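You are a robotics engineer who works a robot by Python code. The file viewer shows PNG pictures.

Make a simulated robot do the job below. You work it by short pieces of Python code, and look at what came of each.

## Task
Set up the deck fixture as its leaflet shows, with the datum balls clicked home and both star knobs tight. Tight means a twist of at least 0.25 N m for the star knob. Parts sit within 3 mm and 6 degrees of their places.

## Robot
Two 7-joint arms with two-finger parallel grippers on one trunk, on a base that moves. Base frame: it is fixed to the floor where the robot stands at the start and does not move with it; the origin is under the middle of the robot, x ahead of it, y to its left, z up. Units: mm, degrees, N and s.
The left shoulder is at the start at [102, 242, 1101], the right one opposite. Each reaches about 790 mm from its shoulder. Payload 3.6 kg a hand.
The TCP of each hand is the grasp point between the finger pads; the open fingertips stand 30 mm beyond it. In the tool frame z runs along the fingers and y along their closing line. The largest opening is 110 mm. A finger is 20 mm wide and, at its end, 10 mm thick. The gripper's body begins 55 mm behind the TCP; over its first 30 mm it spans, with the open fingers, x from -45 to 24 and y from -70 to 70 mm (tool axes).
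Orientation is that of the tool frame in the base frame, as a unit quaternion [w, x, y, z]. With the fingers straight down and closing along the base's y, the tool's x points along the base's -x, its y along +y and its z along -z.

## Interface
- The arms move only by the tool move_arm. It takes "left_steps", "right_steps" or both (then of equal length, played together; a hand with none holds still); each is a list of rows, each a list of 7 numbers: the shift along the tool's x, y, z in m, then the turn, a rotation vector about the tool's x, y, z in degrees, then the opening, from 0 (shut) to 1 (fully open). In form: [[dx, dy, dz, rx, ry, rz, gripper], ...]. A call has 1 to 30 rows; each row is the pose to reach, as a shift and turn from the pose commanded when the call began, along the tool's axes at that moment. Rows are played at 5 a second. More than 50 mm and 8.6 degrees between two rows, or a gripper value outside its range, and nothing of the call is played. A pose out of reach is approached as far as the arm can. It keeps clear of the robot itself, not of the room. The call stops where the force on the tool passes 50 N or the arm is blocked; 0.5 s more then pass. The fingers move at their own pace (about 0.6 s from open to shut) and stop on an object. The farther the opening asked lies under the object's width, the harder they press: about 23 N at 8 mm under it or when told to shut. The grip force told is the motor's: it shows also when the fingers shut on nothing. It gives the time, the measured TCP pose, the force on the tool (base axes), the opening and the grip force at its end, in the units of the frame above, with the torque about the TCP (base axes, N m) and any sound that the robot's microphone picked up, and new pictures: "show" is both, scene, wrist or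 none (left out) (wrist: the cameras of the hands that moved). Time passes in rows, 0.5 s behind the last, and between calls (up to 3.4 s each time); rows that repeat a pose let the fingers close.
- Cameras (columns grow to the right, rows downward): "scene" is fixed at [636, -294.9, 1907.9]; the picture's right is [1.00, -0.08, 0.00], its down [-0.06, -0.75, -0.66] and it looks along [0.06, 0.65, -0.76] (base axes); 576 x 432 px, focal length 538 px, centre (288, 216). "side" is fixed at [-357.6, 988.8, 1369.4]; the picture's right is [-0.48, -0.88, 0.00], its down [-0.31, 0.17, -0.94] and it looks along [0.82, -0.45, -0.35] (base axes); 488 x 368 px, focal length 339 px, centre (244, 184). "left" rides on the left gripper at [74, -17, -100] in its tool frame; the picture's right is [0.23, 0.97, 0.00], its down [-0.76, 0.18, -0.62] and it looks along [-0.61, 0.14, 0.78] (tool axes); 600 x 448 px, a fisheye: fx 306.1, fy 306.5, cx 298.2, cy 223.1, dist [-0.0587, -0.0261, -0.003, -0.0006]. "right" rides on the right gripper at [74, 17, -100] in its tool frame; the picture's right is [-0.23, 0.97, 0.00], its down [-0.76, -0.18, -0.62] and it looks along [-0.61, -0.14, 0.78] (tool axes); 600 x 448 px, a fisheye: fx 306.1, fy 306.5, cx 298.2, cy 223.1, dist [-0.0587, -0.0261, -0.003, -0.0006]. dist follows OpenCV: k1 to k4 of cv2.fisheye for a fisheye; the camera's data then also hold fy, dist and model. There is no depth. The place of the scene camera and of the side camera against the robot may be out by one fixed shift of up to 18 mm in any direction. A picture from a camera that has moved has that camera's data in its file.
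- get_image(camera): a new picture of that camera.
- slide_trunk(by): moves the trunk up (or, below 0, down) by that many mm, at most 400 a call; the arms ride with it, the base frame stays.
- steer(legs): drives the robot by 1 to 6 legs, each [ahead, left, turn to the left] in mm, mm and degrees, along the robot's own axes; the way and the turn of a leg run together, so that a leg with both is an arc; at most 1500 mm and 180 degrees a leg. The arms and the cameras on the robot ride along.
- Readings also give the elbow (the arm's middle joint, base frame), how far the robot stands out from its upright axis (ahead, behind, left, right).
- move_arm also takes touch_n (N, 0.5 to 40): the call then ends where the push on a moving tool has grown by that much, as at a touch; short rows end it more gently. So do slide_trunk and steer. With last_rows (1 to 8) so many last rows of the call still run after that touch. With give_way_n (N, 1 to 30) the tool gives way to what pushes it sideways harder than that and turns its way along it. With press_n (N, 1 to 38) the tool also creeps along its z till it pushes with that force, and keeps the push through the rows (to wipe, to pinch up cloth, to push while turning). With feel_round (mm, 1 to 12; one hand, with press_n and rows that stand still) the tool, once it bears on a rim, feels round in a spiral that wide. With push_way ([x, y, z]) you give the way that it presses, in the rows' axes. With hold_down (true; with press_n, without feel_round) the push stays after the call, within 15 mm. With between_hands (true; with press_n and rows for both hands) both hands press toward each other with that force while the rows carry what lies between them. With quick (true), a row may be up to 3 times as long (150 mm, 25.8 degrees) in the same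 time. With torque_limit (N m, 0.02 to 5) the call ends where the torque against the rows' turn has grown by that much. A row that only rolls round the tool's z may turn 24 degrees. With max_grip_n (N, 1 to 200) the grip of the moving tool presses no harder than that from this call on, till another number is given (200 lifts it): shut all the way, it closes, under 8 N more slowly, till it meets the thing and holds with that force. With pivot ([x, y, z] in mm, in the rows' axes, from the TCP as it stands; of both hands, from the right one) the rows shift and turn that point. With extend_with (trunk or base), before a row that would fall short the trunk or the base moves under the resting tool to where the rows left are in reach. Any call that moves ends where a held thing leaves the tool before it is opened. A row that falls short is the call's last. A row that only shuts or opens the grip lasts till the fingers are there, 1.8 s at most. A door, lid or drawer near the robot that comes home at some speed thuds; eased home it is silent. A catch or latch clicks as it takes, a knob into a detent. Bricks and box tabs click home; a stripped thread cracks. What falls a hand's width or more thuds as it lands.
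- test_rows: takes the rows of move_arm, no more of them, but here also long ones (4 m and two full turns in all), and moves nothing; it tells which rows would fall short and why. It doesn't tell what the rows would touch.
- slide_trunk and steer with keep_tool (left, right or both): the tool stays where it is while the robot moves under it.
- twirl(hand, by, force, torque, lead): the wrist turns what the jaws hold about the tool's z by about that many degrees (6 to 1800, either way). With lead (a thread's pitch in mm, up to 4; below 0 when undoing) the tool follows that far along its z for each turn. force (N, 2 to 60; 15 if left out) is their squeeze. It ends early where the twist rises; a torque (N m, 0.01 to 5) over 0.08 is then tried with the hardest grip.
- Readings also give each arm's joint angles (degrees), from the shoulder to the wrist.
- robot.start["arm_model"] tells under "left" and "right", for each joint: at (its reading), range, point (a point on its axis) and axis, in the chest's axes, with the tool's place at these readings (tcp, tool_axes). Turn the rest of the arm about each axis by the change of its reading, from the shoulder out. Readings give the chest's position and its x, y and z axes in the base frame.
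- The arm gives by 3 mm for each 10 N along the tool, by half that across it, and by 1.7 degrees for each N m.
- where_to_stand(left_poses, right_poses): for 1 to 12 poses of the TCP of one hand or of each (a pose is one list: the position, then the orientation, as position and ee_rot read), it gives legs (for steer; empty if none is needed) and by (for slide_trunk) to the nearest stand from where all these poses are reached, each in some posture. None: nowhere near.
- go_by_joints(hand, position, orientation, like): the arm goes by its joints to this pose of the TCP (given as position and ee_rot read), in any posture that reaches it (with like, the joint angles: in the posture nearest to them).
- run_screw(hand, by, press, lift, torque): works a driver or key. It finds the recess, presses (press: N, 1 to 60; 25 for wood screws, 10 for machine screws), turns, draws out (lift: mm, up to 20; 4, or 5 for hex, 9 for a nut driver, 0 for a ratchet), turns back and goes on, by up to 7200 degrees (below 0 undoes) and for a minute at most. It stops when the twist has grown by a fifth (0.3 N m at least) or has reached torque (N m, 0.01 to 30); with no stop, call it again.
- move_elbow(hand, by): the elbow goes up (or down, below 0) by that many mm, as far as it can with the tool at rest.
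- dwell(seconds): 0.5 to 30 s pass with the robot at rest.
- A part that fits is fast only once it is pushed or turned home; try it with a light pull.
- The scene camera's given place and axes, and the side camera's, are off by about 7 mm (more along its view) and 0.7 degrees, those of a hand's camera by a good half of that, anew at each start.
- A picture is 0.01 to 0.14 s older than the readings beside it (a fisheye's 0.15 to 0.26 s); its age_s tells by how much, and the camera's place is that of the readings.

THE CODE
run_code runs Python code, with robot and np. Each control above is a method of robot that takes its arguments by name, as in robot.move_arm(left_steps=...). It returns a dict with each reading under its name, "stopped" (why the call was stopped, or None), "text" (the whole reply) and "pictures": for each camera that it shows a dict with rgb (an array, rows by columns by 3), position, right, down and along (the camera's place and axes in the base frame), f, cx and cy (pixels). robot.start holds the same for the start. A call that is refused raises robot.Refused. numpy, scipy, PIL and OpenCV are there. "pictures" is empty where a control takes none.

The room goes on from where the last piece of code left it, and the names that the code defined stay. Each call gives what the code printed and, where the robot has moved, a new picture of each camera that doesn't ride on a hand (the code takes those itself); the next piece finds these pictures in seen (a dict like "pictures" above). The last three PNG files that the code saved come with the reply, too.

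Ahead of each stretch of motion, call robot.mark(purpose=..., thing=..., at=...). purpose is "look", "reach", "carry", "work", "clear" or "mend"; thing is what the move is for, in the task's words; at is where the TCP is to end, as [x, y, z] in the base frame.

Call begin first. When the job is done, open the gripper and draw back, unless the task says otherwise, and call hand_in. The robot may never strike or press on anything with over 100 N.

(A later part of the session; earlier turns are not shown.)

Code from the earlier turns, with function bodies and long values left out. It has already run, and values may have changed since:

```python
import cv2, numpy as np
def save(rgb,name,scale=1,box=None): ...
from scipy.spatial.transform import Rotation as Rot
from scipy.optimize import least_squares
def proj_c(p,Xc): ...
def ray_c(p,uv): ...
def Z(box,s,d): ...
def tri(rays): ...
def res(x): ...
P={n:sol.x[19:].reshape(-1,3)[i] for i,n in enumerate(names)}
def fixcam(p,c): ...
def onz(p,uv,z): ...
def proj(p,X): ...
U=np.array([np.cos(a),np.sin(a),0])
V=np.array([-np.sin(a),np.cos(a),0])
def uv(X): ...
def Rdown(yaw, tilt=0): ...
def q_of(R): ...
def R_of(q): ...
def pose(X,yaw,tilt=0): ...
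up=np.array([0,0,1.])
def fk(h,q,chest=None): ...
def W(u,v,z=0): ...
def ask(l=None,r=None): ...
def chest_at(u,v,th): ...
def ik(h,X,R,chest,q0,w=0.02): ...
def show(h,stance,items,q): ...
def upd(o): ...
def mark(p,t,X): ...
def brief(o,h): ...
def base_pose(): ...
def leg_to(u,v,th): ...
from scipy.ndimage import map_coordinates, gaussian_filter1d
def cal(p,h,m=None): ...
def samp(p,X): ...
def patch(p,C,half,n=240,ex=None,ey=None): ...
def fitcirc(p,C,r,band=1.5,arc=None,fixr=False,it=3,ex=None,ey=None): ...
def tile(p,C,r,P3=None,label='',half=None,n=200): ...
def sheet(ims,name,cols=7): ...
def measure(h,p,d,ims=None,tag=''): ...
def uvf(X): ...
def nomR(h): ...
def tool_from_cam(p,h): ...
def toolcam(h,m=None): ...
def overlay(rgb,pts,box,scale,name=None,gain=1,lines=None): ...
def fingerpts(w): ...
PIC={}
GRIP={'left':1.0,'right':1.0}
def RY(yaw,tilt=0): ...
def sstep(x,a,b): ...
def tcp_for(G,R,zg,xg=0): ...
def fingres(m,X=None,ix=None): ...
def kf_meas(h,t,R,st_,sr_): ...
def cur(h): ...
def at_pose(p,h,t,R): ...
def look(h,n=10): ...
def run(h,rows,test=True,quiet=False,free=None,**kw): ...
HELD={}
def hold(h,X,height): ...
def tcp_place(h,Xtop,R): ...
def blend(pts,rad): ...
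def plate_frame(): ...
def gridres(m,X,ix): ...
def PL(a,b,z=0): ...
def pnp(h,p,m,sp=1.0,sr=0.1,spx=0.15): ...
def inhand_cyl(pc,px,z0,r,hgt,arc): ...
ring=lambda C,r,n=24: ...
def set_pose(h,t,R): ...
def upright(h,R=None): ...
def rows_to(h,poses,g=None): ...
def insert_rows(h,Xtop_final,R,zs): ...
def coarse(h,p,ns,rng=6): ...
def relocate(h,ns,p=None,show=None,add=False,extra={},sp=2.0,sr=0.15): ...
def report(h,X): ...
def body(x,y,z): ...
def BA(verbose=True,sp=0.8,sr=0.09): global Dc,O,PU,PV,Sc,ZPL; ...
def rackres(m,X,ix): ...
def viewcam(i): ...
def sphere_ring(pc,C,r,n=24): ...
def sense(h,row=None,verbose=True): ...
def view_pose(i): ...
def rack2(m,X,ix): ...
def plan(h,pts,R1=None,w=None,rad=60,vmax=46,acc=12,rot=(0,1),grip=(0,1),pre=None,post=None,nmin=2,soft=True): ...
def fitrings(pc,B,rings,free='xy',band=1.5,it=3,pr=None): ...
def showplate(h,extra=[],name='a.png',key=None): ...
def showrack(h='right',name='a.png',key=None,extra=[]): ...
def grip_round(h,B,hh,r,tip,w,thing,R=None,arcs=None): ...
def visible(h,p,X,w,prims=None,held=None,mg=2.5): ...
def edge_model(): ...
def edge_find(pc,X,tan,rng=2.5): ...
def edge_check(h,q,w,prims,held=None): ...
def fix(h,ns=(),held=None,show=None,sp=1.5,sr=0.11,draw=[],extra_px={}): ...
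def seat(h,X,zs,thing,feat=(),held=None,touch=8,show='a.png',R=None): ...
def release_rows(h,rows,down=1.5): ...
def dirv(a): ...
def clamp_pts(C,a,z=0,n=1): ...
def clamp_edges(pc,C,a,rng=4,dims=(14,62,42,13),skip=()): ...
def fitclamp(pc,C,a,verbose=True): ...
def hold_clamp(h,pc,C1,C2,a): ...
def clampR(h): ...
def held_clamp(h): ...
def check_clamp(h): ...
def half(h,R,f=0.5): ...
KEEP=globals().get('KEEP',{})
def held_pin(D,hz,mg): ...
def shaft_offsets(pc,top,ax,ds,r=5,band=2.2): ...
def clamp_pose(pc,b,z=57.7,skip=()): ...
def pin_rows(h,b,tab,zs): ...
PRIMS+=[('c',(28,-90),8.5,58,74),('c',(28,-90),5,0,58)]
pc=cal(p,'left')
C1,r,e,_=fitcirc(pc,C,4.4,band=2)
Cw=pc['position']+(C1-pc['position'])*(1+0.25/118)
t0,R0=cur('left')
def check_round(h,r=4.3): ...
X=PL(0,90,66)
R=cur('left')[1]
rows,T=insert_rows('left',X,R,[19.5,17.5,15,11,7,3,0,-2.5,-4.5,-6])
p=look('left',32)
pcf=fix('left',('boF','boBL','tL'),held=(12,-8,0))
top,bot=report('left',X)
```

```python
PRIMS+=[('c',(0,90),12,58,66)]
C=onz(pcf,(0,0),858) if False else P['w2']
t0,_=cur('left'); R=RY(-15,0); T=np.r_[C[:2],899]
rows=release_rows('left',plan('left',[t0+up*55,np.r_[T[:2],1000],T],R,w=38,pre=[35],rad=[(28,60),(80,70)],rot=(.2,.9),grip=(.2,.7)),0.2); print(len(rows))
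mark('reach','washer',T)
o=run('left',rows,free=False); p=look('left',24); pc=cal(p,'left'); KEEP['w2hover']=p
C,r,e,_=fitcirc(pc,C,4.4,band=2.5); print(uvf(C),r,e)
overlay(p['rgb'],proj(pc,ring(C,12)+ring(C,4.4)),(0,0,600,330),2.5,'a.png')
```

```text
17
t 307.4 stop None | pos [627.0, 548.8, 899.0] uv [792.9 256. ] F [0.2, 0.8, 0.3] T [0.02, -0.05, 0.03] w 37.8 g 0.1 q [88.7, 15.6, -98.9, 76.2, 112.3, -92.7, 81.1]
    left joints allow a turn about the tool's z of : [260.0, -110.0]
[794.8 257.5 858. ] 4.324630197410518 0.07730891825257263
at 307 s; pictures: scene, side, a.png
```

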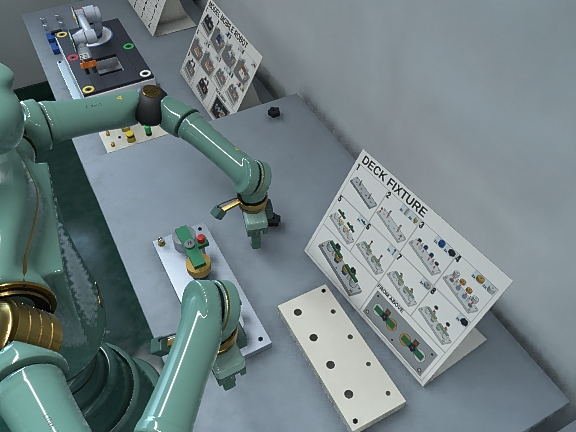

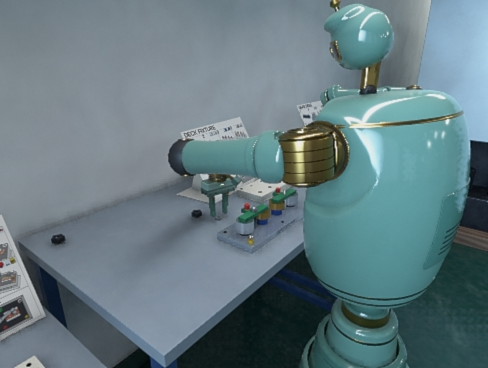

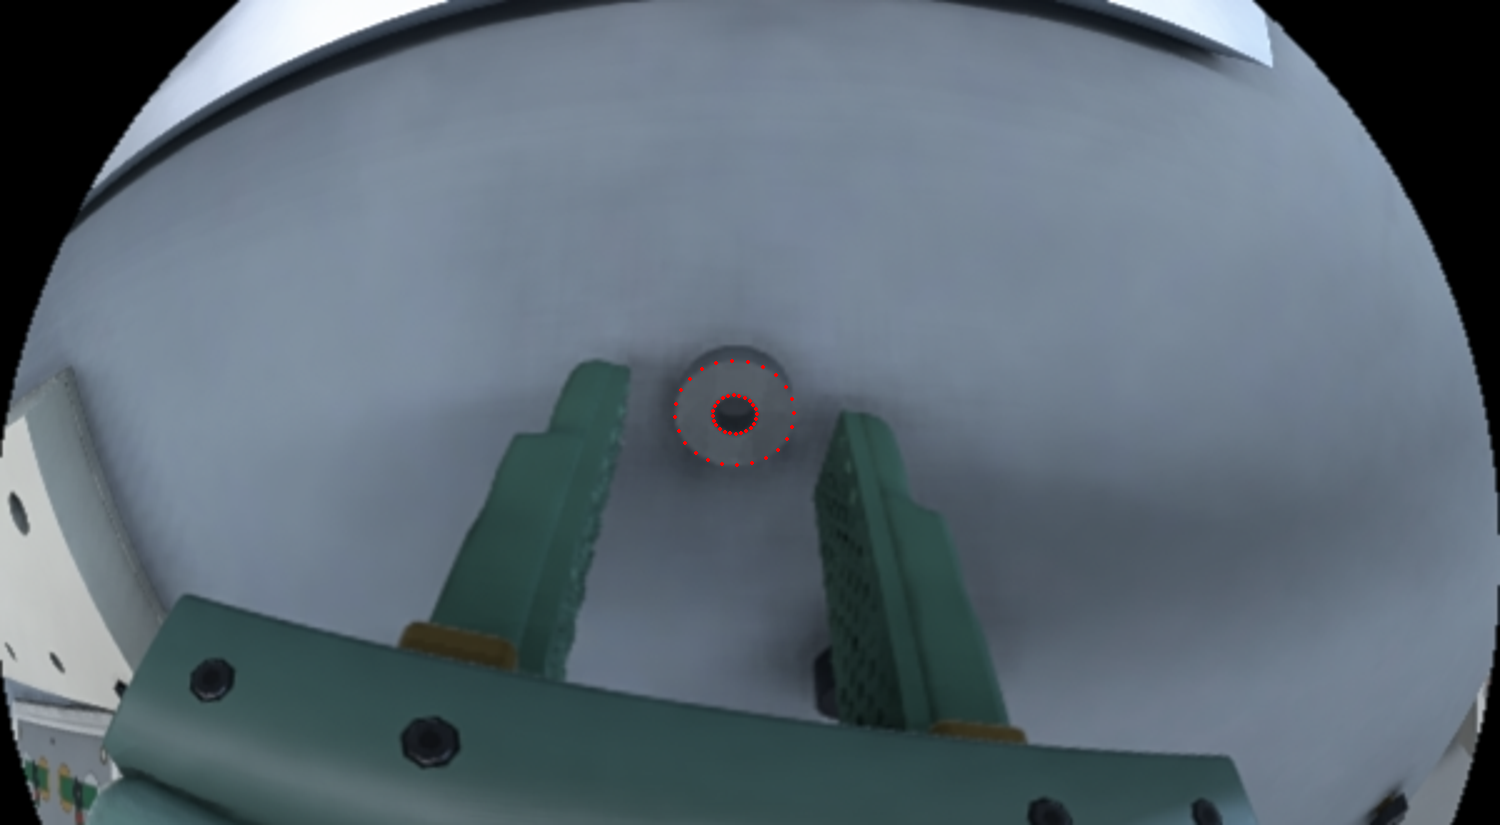

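```python
R=half('left',RY(-15,0),0.5); T=np.r_[C[:2],881.7]
rows=plan('left',[T],R,w=33,vmax=14,acc=7,post=[0,0],soft=False); print(len(rows))
mark('reach','washer',T)
o=run('left',rows); p=look('left',32); pc=cal(p,'left'); KEEP['w2grip']=p
C1,r,e,_=fitcirc(pc,C,4.4,band=2); print(uvf(C1),r,e)
for fr in('xy','xyz'):
    B,dr,e=fitrings(pc,C1,[(0,12,-50,50),(-8,12,130,230)],fr,band=1.5); print(fr,uvf(B),dr,e)
overlay(p['rgb'],proj(pc,ring(C1,12)+ring(C1,4.4)+ring(C1-up*8,12)),(230,120,370,230),6,'a.png',gain=1.6)
t,R=cur('left'); print(uvf(t),R[:,2].round(4),(R.T@(C1-t)).round(2))
```

```text
5
t 309.0 stop None | pos [626.7, 552.9, 881.3] uv [794.3 259.9] F [-0.2, 0.2, 0.8] T [-0.01, -0.01, 0.0] w 22.7 g 22.7 q [86.6, 15.6, -98.8, 75.0, 109.9, -90.7, 79.4]
    left_mean force : [-0.12, 0.24, 0.71]
    right_mean force : [-0.16, -0.17, 0.02]
    left joints allow a turn about the tool's z of : [250.0, -110.0]
   vs cmd: read [-1.4  2.  -0.4] [-0.2  -0.14 -0.16] cam [ 0.6  0.7 -0.3] [-0.34 -0.05 -0.1 ]
[794.7 258.5 858. ] 4.380476659340099 0.06974464925401491
xy [794.8 258.5 858. ] 0.0 0.069
xyz [794.8 258.5 858.1] -0.0 0.07
[794.8 258.5 881.5] [-0.0028 -0.0032 -1.    ] [ 0.07  0.   23.45]
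at 309 s; pictures: scene, side, a.png
```

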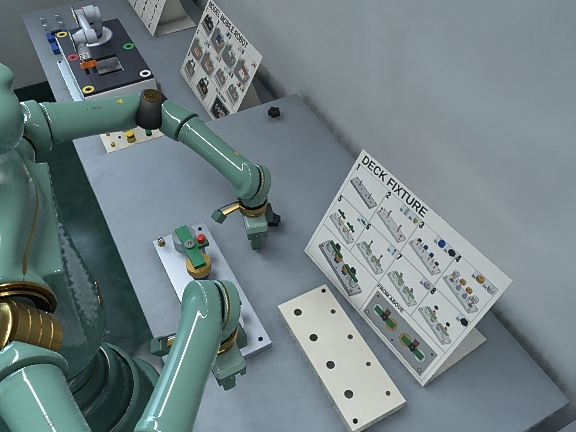

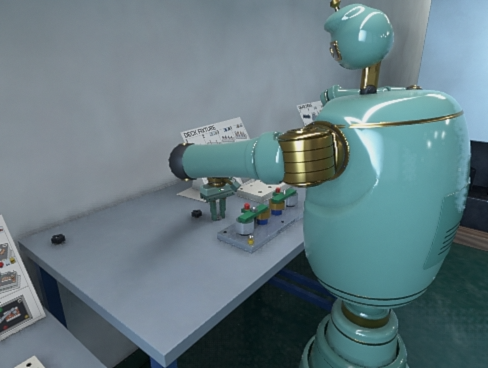

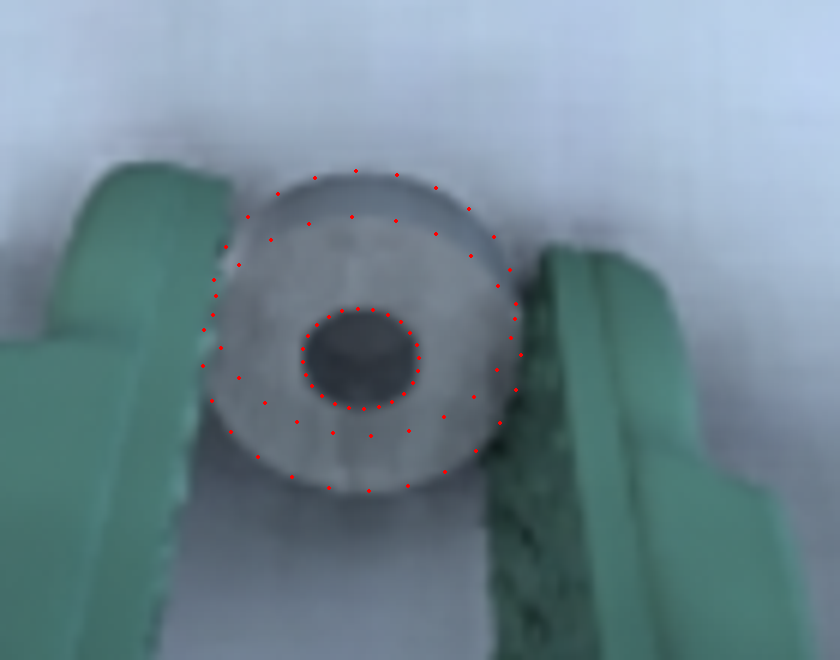

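```python
Cw=pc['position']+(C1-pc['position'])*(1+0.15/118); hold('left',Cw,8)
t0,R0=cur('left'); R=upright('left',RY(-20,0)); X=PL(0,-90,74.5+5+8); T=tcp_place('left',X,R); print(uvf(T))
rows=plan('left',[t0+up*125,T+up*30,T],R,rad=[(100,100),(60,24)],rot=(.2,.9)); print(len(rows))
mark('carry','washer',T)
o=run('left',rows); p=look('left',32); KEEP['wRhover']=p
check_round('left')
pcf=fix('left',('boF','tL'),held=(12,-8,0),show='a.png')
X=PL(0,-90,66); report('left',X)
```

```text
held top in tool [-2.000e-02  2.000e-02  2.361e+01]
[635.5  84.7 982.7]
16
t 312.3 stop None | pos [549.4, 328.6, 982.0] uv [634.6  84.5] F [0.6, 0.1, 0.5] T [0.0, -0.01, 0.01] w 22.7 g 22.4 q [100.3, -9.5, -99.1, 82.9, 123.8, -97.0, 107.8]
    left joints allow a turn about the tool's z of : [310.0, -90.0]
   vs cmd: read [-0.8 -0.6 -0.7] [0.04 0.16 0.14] cam [-0.1 -0.6  0.1] [0.1  0.1  0.05]
hole shift [-0.05 -0.12  0.  ] 4.32 0.07
fix shift [-0.3  -0.01 -0.02  0.02 -0.24  0.02] sd [0.5  0.29 0.21] {'F': (60, -0.0), 'B': (29, 0.01), 'R': (19, -0.0)} {'boF': 0.2, 'tL': 0.75}
axis [-0.0021 -0.0015  1.    ] bottom [-0.7 -0.1 13.2] top [-0.7 -0.1 21.2]
at 312 s; pictures: scene, side, a.png
```

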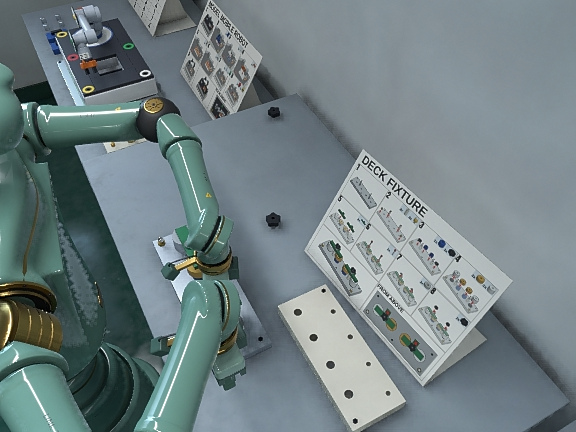

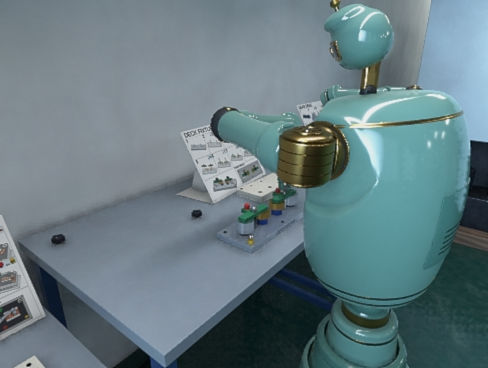

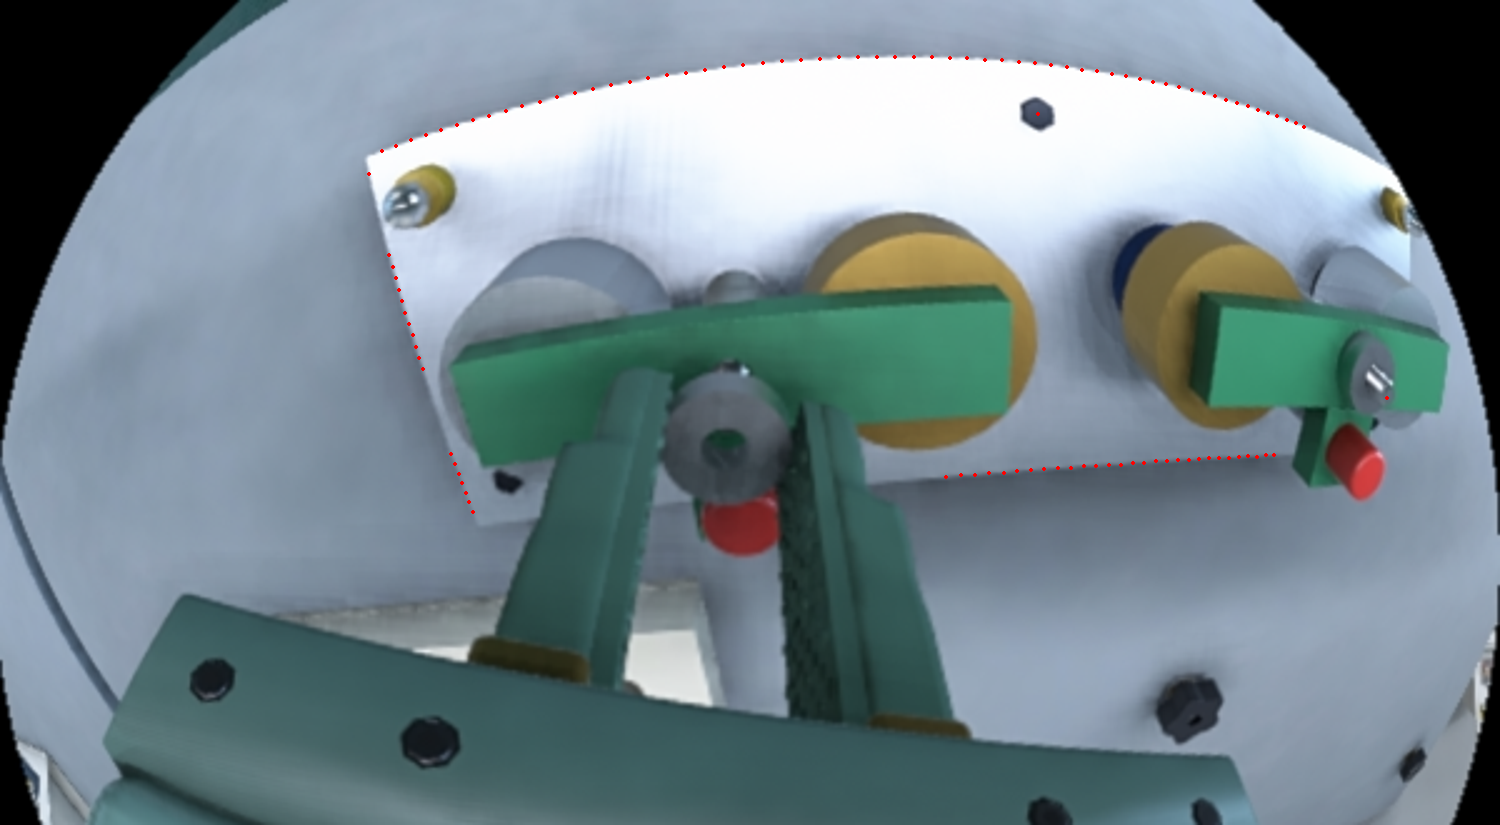

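```python
R=cur('left')[1]
rows,T=insert_rows('left',X-U*0.1,R,[19.5,17.5,15,11,7,3,0,-2.5,-4.5,-6])
mark('carry','washer',T)
o=run('left',rows,touch_n=6)
p=look('left',32); pcf=fix('left',('boF','tR'),held=(12,-8,0)); top,bot=report('left',X); KEEP['wRseat']=PIC['left_fix']
overlay(p['rgb'],proj(pcf,ring(top,12)+ring(P['tR'],3.3)),(170,60,430,260),4,'a.png',gain=1.2)
```

```text
t 314.7 stop stopped in row 9 (left hand): the force on the tool changed by as much as was asked; the commanded pose now lies on the row's line, as far along as the tool got | pos [550.9, 330.2, 960.9] uv [636.6  85.4] F [0.5, 0.3, 1.7] T [-0.02, -0.02, -0.03] w 22.6 g 22.6 q [97.8, -9.7, -100.5, 82.0, 120.7, -95.2, 106.7]
    left joints allow a turn about the tool's z of : [300.0, -90.0]
    stopped in row 9 (left hand) : the force on the tool changed by as much as was asked; the commanded pose now lies on the row's line, as far along as the tool got
fix shift [-0.13 -0.07 -0.08  0.02 -0.08 -0.08] sd [0.21 0.09 0.15] {'F': (55, -0.06), 'B': (31, 0.01), 'R': (11, 0.04)} {'boF': 0.25, 'tR': 0.18}
axis [-5.0e-04 -1.6e-03  1.0e+00] bottom [ 1.1 -0.2 -8.7] top [ 1.1 -0.2 -0.7]
at 315 s; pictures: scene, side, a.png
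```

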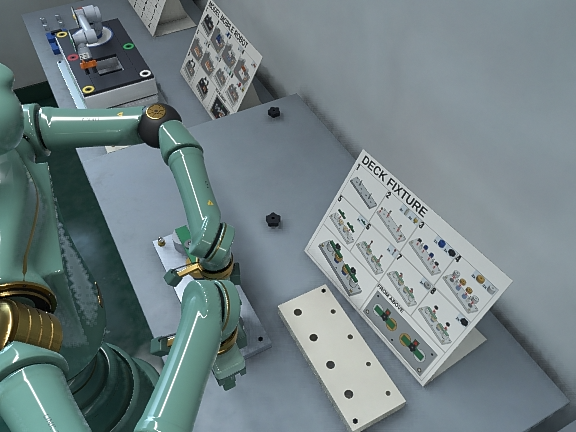

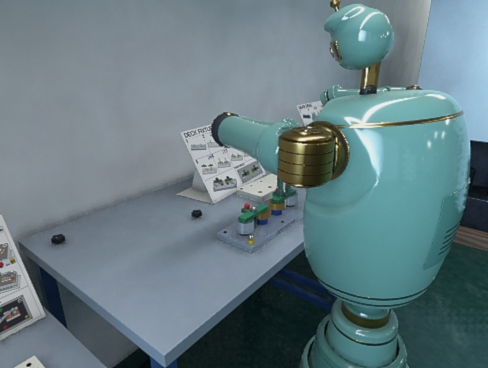

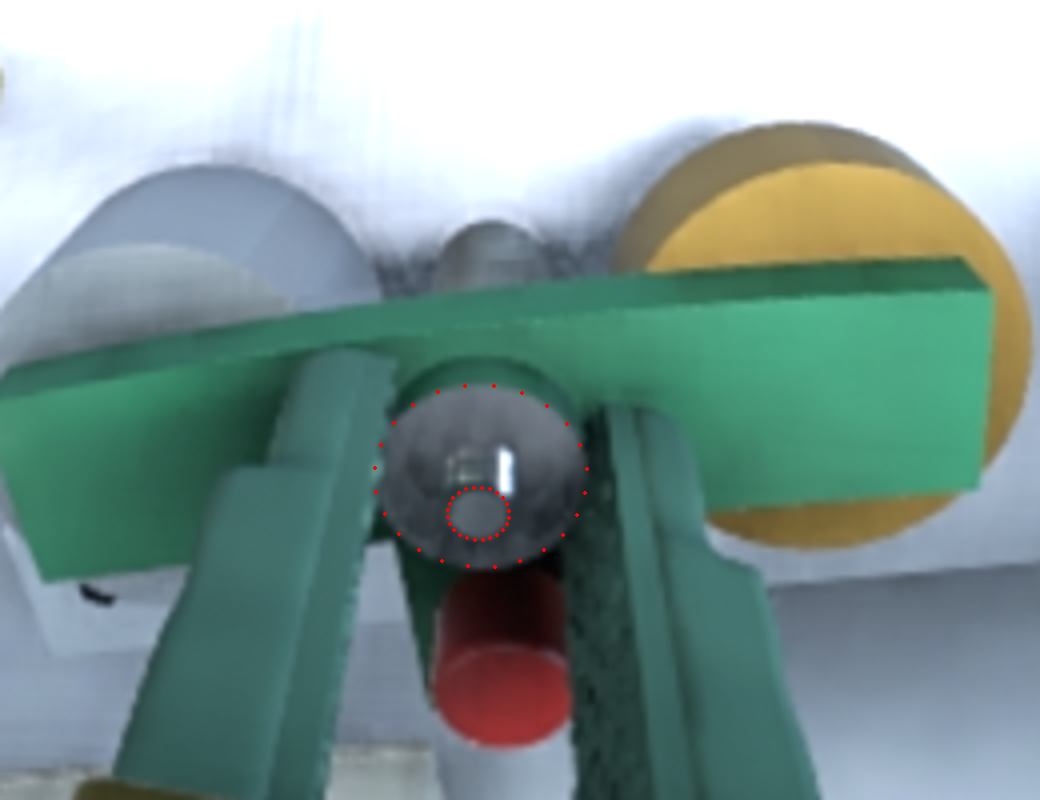

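```python
PRIMS+=[('c',(0,-90),12,58,66)]
t0,_=cur('left'); R=RY(-7,0); T=np.r_[P['k1'][:2],913]
rows=release_rows('left',plan('left',[t0+up*55,np.r_[T[:2],1005],T],R,w=52,pre=[35],rad=[(28,70),(100,65)],rot=(.2,.9),grip=(.2,.7)),0.0); print(len(rows))
mark('reach','star knob',T)
o=run('left',rows,free=False); p=look('left',48); pc=cal(p,'left'); KEEP['k1hover']=p
C,r,e,_=fitcirc(pc,P['k1'],4.0,band=2.5); print(uvf(C),r,e)
overlay(p['rgb'],proj(pc,ring(C,19.3)+ring(C,4.0)),(0,0,600,330),2.5,'a.png')
save(np.clip(patch(pc,C,30,900)*2.2,0,255),'b.png')
```

```text
19
t 318.8 stop None | pos [675.6, 611.0, 913.6] uv [862.2 293.9] F [-0.1, -1.0, 0.0] T [0.0, 0.02, 0.03] w 51.8 g 0.0 q [89.4, 14.3, -96.1, 59.0, 115.9, -94.8, 73.4]
    left joints allow a turn about the tool's z of : [250.0, -120.0]
[864.3 293.6 872.3] 4.233113815406719 0.08275213890324139
at 319 s; pictures: scene, side, a.png, b.png
```

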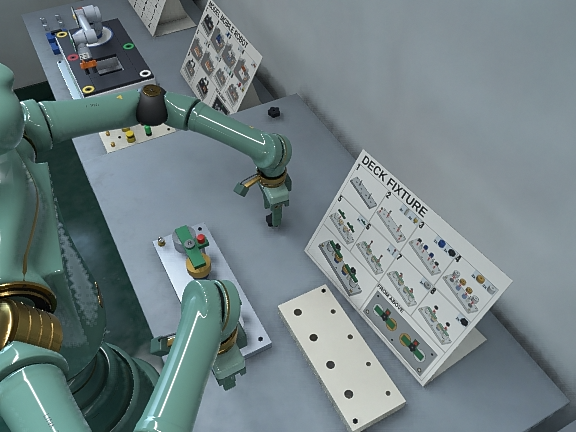

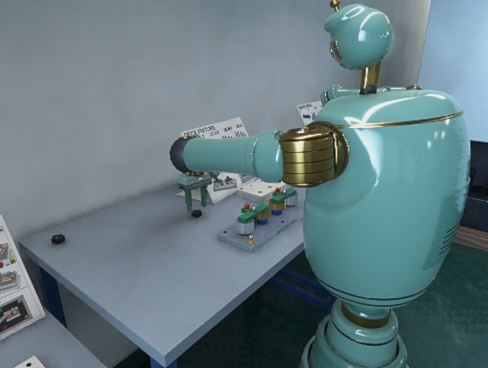

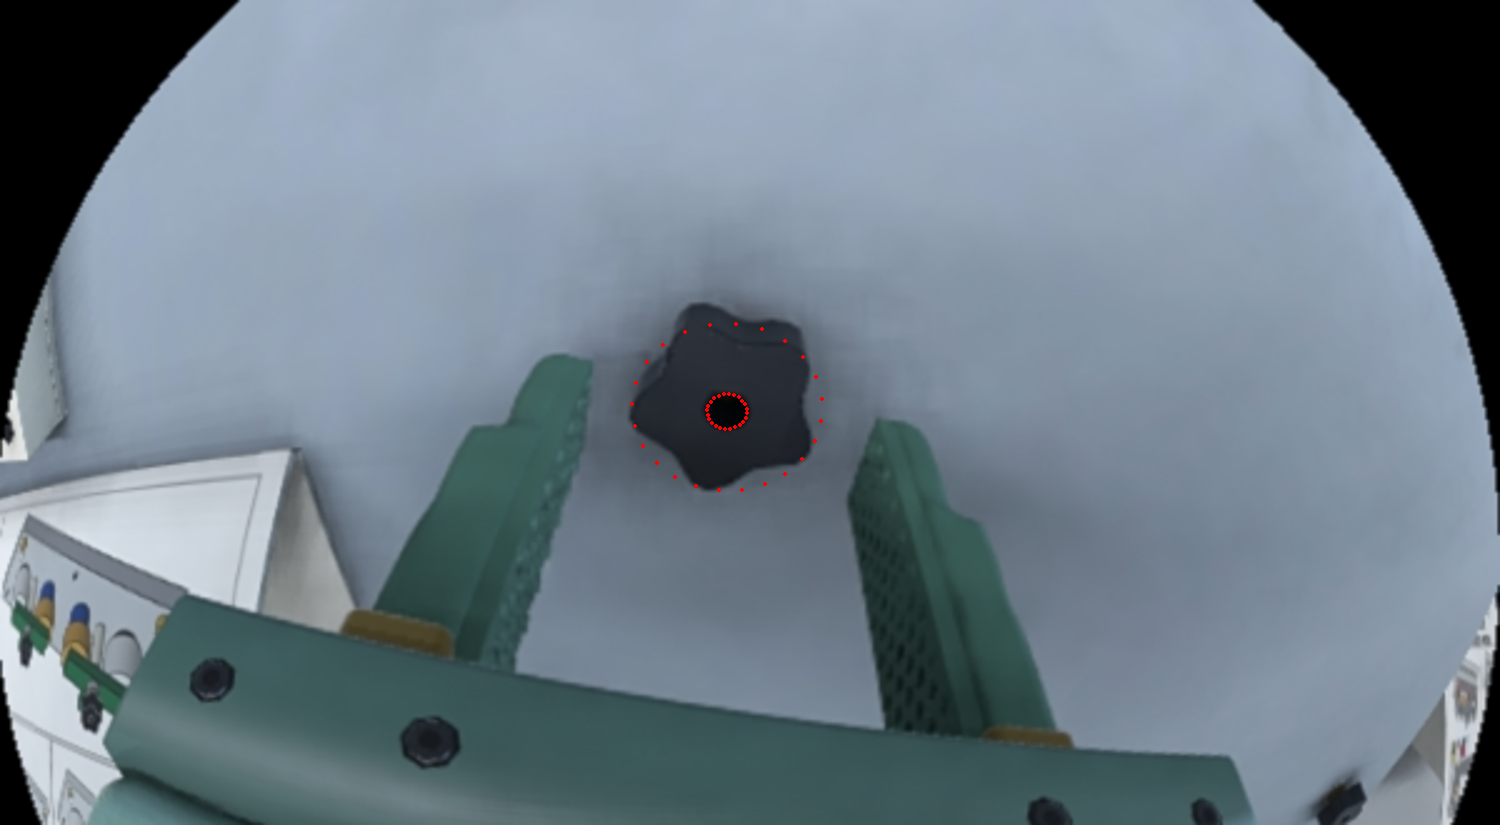

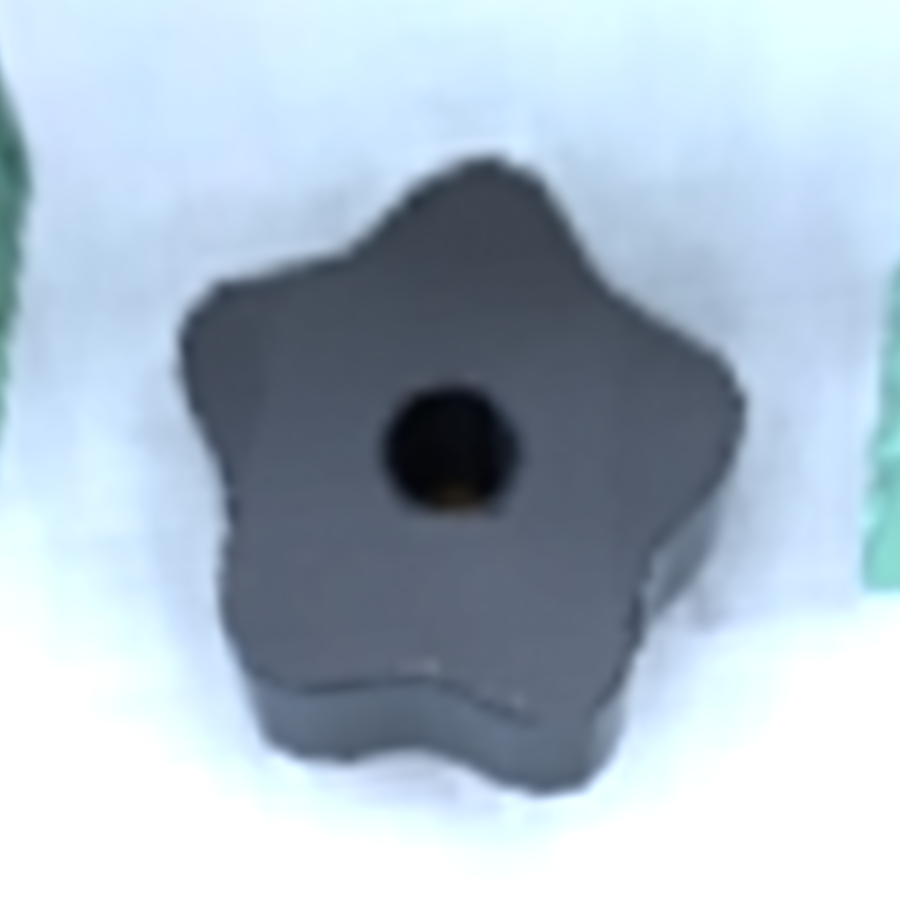

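```python
def fitstar(pc,C,span=85,R0=17.3,A=2.5,th_list=None):
    d=C-pc['position']; a0=np.degrees(np.arctan2(d@V,d@U)); th=a0+np.arange(-span,span+1,2.) if th_list is None else np.array(th_list); rr=np.linspace(12.5,22.5,101)
    D=np.array([dirv(a) for a in th]); I=samp(pc,C+D[:,None,:]*rr[None,:,None]); G=np.linalg.norm(gaussian_filter1d(I,2.5,axis=1,order=1,mode='nearest'),axis=2)
    r=rr[G.argmax(1)]; best=None
    for ph in range(0,72,12):
        s=least_squares(lambda x:x[0]+x[1]*np.cos(np.radians(5*(th-x[2])))+x[3]*np.cos(np.radians(10*(th-x[2])))-r,[R0,A,ph,0],loss='soft_l1',f_scale=0.2,bounds=([10,0.5,-100,-2],[25,6,200,2]))
        if best is None or s.cost<best.cost: best=s
    x=best.x; ph=(x[2]+36)%72-36; print('star',x[[0,1,3]].round(2),'phase',round(ph,1),'res',np.median(np.abs(best.fun)).round(2)); return ph
ph=fitstar(pc,C)
assert abs(ph+7)<4
R=Rot.from_rotvec(up*np.radians(ph+7)).as_matrix()@half('left',RY(-7,0),0.5); T=C+up*(30-10)
rows=plan('left',[T],R,w=46,vmax=14,acc=7,post=[0,0],soft=False); print(len(rows))
mark('reach','star knob',T)
o=run('left',rows); p=look('left',48); pc=cal(p,'left'); KEEP['k1grip']=p
C1,r,e,_=fitcirc(pc,C,4.2,band=2); print(uvf(C1),r,e); fitstar(pc,C1,55)
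overlay(p['rgb'],proj(pc,ring(C1,19.8)+ring(C1,4.2)),(210,110,390,250),6,'a.png',gain=2)
t,R=cur('left'); print(uvf(t),R[:,2].round(4),(R.T@(C1-t)).round(2))
```

```text
star [17.38  2.25  0.08] phase -8.4 res 0.1
6
t 320.6 stop None | pos [676.4, 613.1, 890.6] uv [863.7 295.6] F [-0.2, -0.6, 0.1] T [-0.03, -0.04, 0.0] w 36.8 g 22.8 q [86.8, 13.5, -95.9, 56.7, 113.2, -92.3, 69.9]
    left_mean force : [0.02, 0.12, 0.19]
    right_mean force : [0.19, 0.38, -0.43]
    left joints allow a turn about the tool's z of : [240.0, -120.0]
   vs cmd: read [-1.2  1.6 -1.7] [ 0.07 -0.11  0.04] cam [-0.8  0.8  0.1] [-0.02 -0.15  0.02]
[865.  294.6 872.3] 4.362488421628221 0.07953827733113748
star [17.22  2.19  0.06] phase -7.8 res 0.05
[864.  294.7 891.7] [ 0.0019  0.0013 -1.    ] [-0.98  0.04 19.4 ]
at 321 s; pictures: scene, side, a.png
```

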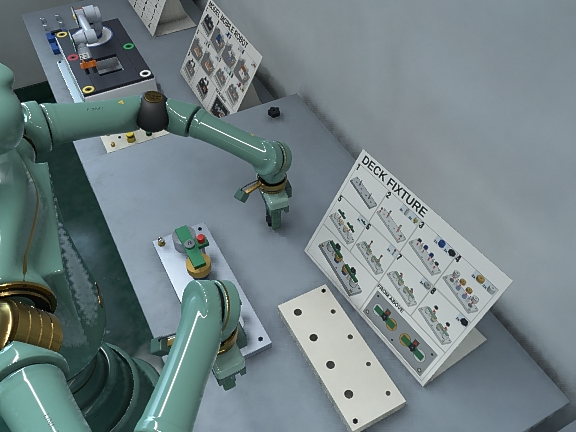

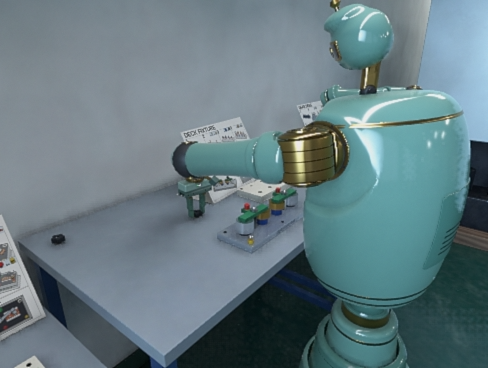

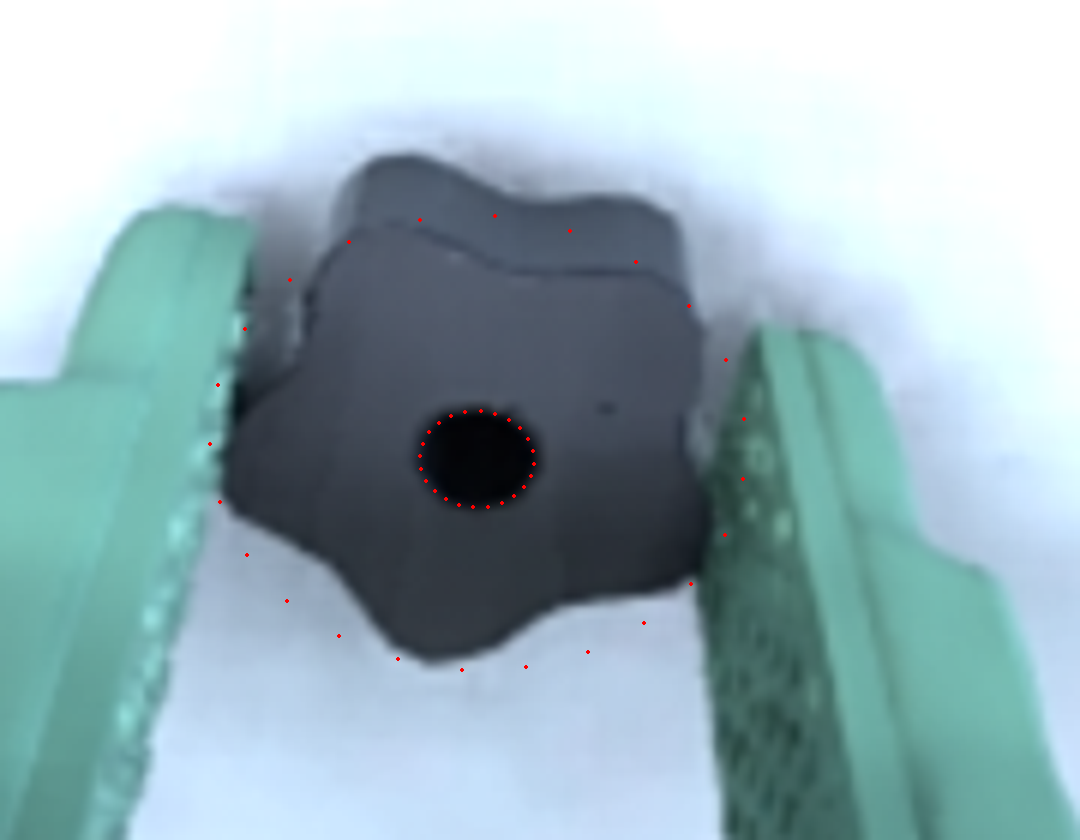

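```python
Cw=pc['position']+(C1-pc['position'])*(1+0.2/113); hold('left',Cw,22)
t0,R0=cur('left'); R=upright('left',RY(8,0)); X=PL(0,90,74.5+5+22); T=tcp_place('left',X,R); print(uvf(T))
rows=plan('left',[t0+up*132,T+up*30,T],R,rad=[(105,100),(60,24)],rot=(.2,.9)); print(len(rows))
mark('carry','star knob',T)
o=run('left',rows); p=look('left',40); KEEP['kLhover']=p
check_round('left')
pcf=fix('left',('boF','boBL'),held=(19.5,-22,0),show='a.png')
X=PL(0,90,88); report('left',X)
```

```text
held top in tool [-1.1   0.06 19.6 ]
[634.2 264.4 992.7]
16
t 324.0 stop None | pos [478.1, 495.6, 993.0] uv [635.1 266.1] F [-0.7, -0.1, -0.7] T [-0.04, -0.01, 0.02] w 36.8 g 22.9 q [107.2, 23.0, -104.4, 118.8, 120.1, -91.0, 135.9]
    left joints allow a turn about the tool's z of : [340.0, -80.0]
   vs cmd: read [0.2 1.9 0.3] [-0.38  0.24  0.02] cam [ 1.  -0.2  1.3] [-0.19  0.32  0.1 ]
hole shift [ 0.17 -0.    0.  ] 4.53 0.16
fix shift [ 1.17 -0.32  0.2  -0.01  0.01  0.07] sd [0.31 0.41 0.36] {'F': (32, 0.07), 'B': (27, 0.0), 'L': (11, 0.0)} {'boF': 0.29, 'boBL': 0.88}
axis [0.0048 0.0045 1.    ] bottom [ 1.4 -0.3 -7.7] top [ 1.5 -0.3 14.3]
at 324 s; pictures: scene, side, a.png
```

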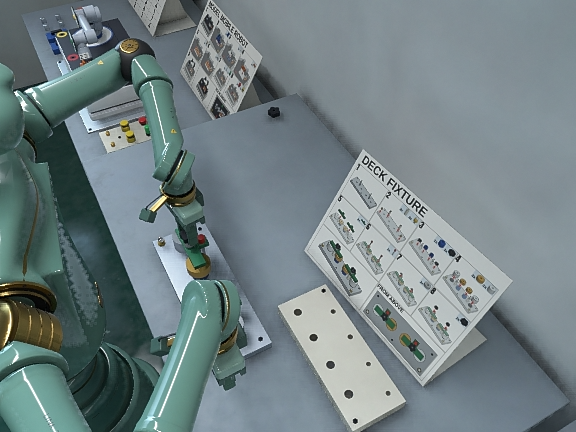

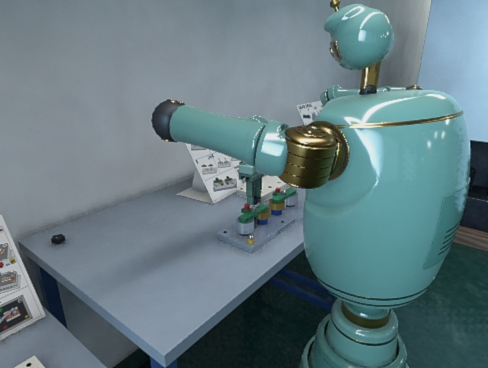

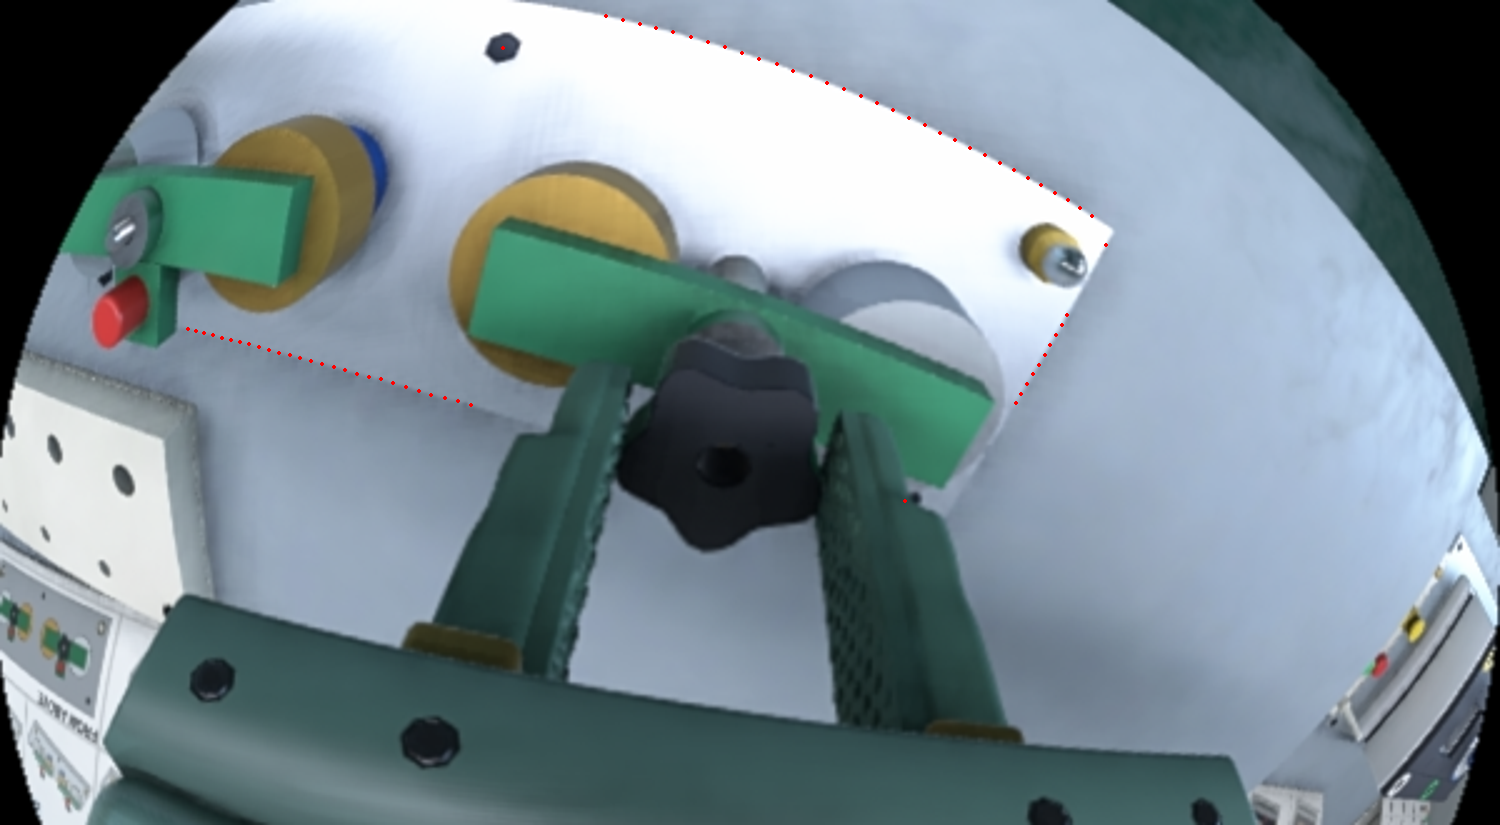

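```python
for use in (('boF',),('boF','kh6','kh3')):
    pcf=fix('left',use,held=(19.5,-22,0)); report('left',X)
def discs(pc,items):
    for b,arc in items:
        B,dr,e=fitrings(pc,PL(0,b,46),[(0,28,*arc)],'xy',band=2); print('disc',b,uvf((B-PL(0,b,46))*10)/10,e)
print('now'); discs(pcf,[(45,(60,200))]); clamp_pose(pcf,90,skip=('tend','t1','t2','f2'))
print('washer seat'); q=cal(KEEP['wLseat'],'left'); discs(q,[(45,(60,200))]); clamp_pose(q,90,skip=('tend','t1','t2'))
```

```text
fix shift [ 1.28 -0.54  0.43  0.02  0.02  0.02] sd [0.24 0.31 0.24] {'F': (32, 0.01), 'B': (27, -0.0), 'L': (11, -0.01)} {'boF': 0.07}
axis [0.0049 0.0041 1.    ] bottom [ 1.4 -0.5 -7.5] top [ 1.5 -0.5 14.5]
fix shift [ 1.41 -0.73  0.51  0.08  0.05 -0.01] sd [0.29 0.49 0.22] {'F': (32, -0.03), 'B': (27, 0.07), 'L': (11, 0.0)} {'boF': 0.07, 'kh6': 0.53, 'kh3': 0.98}
axis [0.0055 0.003  1.    ] bottom [ 1.4 -0.7 -7.4] top [ 1.6 -0.7 14.6]
now
disc 45 [ 0.26 -0.19  0.  ] 0.311
   back 26 median -13.94 slope deg -0.06 rms 0.09
   f1 7 median 14.0 slope deg -0.3 rms 0.03
   e1 8 median -61.56 slope deg -0.3 rms 0.05
   e2 8 median 62.29 slope deg -0.04 rms 0.07
washer seat
disc 45 [ 0.17 -0.37  0.  ] 0.498
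   back 28 median -13.82 slope deg -0.23 rms 0.19
   f1 5 median 13.94 slope deg -2.11 rms 0.6
   f2 8 median 13.82 slope deg 0.92 rms 0.34
   e1 8 median -61.49 slope deg -1.24 rms 0.45
   e2 8 median 62.46 slope deg 0.68 rms 0.17
at 324 s; pictures: none, as the robot has not moved
```

```python
pcf=fix('left',('boF',),held=(19.5,-22,0))
R=half('left',upright('left'),0.5)
rows,T=insert_rows('left',X,R,[12.5,11,9.5,8,6.5,5,3.5,2,0.5,-1])
mark('carry','star knob',T+up*7)
o=run('left',rows,touch_n=5)
p=look('left',32); check_round('left'); pcf=fix('left',('boF',),held=(19.5,-22,0)); top,bot=report('left',X); KEEP['kLtouch']=PIC['left_fix']
overlay(p['rgb'],proj(pcf,ring(top,4.3)+ring(PL(0,90,66),12)),(170,60,430,260),4,'a.png',gain=1.4)
```

```text
fix shift [ 1.28 -0.54  0.43  0.02  0.02  0.02] sd [0.24 0.31 0.24] {'F': (32, 0.01), 'B': (27, -0.0), 'L': (11, -0.01)} {'boF': 0.07}
t 326.2 stop stopped in row 8 (left hand): the force on the tool changed by as much as was asked; the commanded pose now lies on the row's line, as far along as the tool got | pos [477.7, 494.7, 984.5] uv [634.4 265.4] F [1.3, -0.3, -1.8] T [-0.02, -0.06, -0.04] w 36.8 g 23.1 q [106.1, 22.9, -105.1, 119.0, 118.1, -90.3, 136.2]
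    left joints allow a turn about the tool's z of : [340.0, -80.0]
    stopped in row 8 (left hand) : the force on the tool changed by as much as was asked; the commanded pose now lies on the row's line, as far along as the tool got
hole shift [0.15 0.05 0.  ] 4.5 0.18
fix shift [ 0.67 -0.6  -0.35  0.03  0.06 -0.02] sd [0.29 0.34 0.24] {'F': (31, -0.0), 'B': (27, -0.08), 'L': (10, -0.03)} {'boF': 0.1}
axis [0.0017 0.0043 1.    ] bottom [  1.    0.1 -17.6] top [1.1 0.2 4.4]
at 326 s; pictures: scene, side, a.png
```

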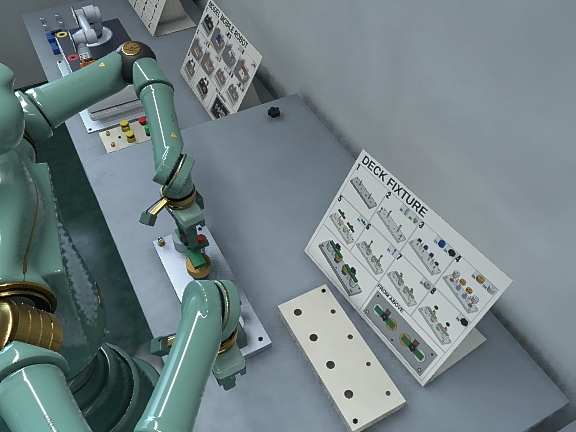

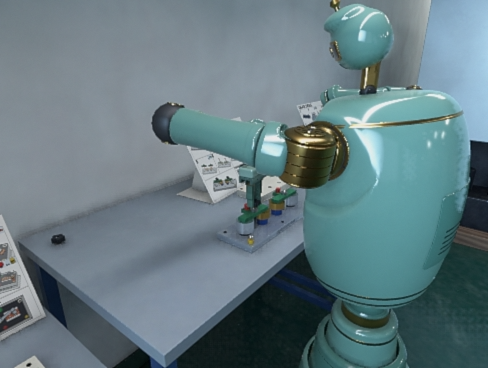

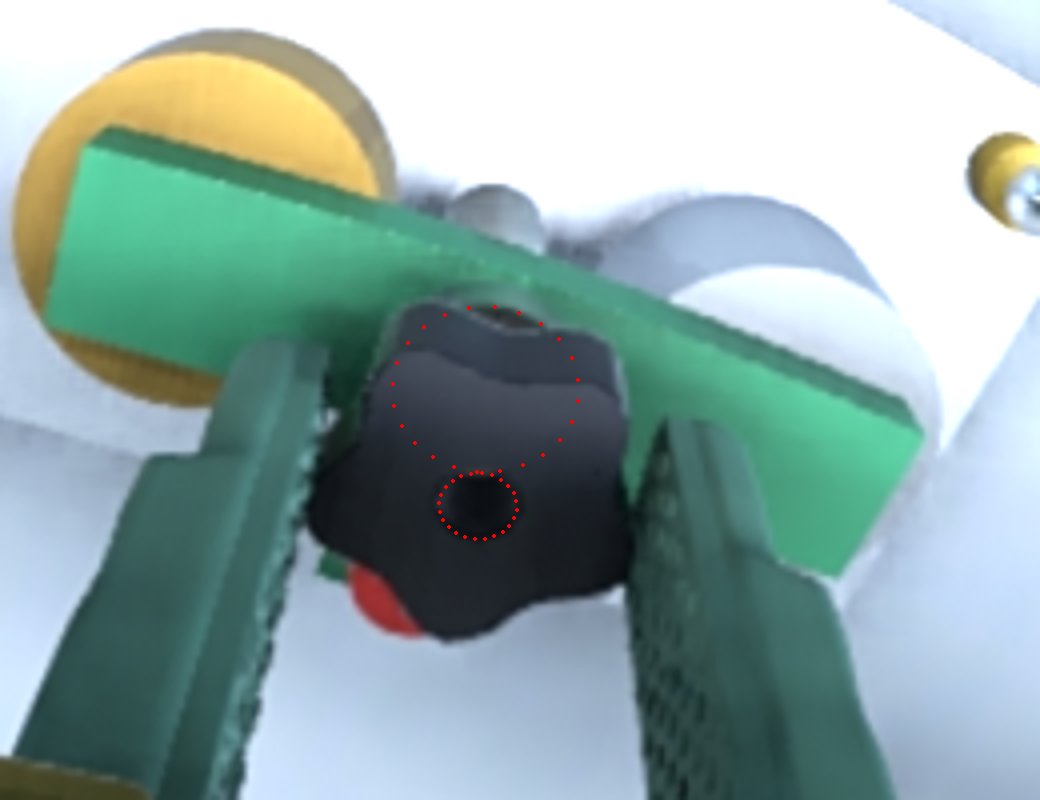

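```python
t0,R0=cur('left'); mark('work','star knob',t0-up*4.5)
o=upd(robot.twirl(hand='left',by=1800,force=15,torque=0.45,lead=1.25)); print(o['text'])
sense('left'); GRIP['left']=o['left_width']/110
t,R=cur('left'); print(uvf(t-t0),'yaw',np.degrees(np.arctan2(-R[:,0]@V,-R[:,0]@U)))
p=look('left',32); pc=cal(p,'left')
overlay(p['rgb'],proj(pc,ring(PL(0,90,88),4.3)),(0,0,600,330),2.5,'a.png',gain=1.2)
```

```text
time: 385.7
left_position: [478.0, 494.6, 981.0]
left_ee_rot: [0.003, -0.649, 0.761, 0.002]
left_wrist_force: [0.1, 0.6, 0.0]
left_mean force: [0.2, 0.15, -0.43]
left_wrist_torque: [0.02, 0.01, 0.0]
left_width: 57.1
left_gripper_force: 0.1
left_joint angles: [88.4, 24.4, -87.2, 118.9, 119.8, -114.3, -163.9]
left_elbow: [385.0, 765.9, 1156.9]
right_position: [559.4, 130.6, 1059.4]
right_ee_rot: [0.002, -0.203, 0.979, -0.001]
right_wrist_force: [-0.2, 0.6, -0.7]
right_mean force: [0.12, 0.12, 0.19]
right_wrist_torque: [-0.02, 0.02, 0.05]
right_width: 39.6
right_gripper_force: 0.1
right_joint angles: [127.4, 76.9, -112.4, 134.0, 134.8, -110.1, 84.6]
right_elbow: [447.1, -137.2, 1242.4]
trunk travel left (down, up): [-321.0, 442.0]
robot x, y, heading: [142.1, 339.1, 16.7]
stands out: [434.0, 328.0, 400.0, 608.0]
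chest position: [186.5, 349.3, 1206.7]
chest axes: [[0.9494, 0.2856, -0.1305], [-0.2881, 0.9576, 0.0001], [0.125, 0.0375, 0.9914]]
fingers rolled: 1210.0
strokes: 7
[-0.3  0.2 -2.1] yaw 57.67122025648839
at 386 s; pictures: scene, side, a.png
```

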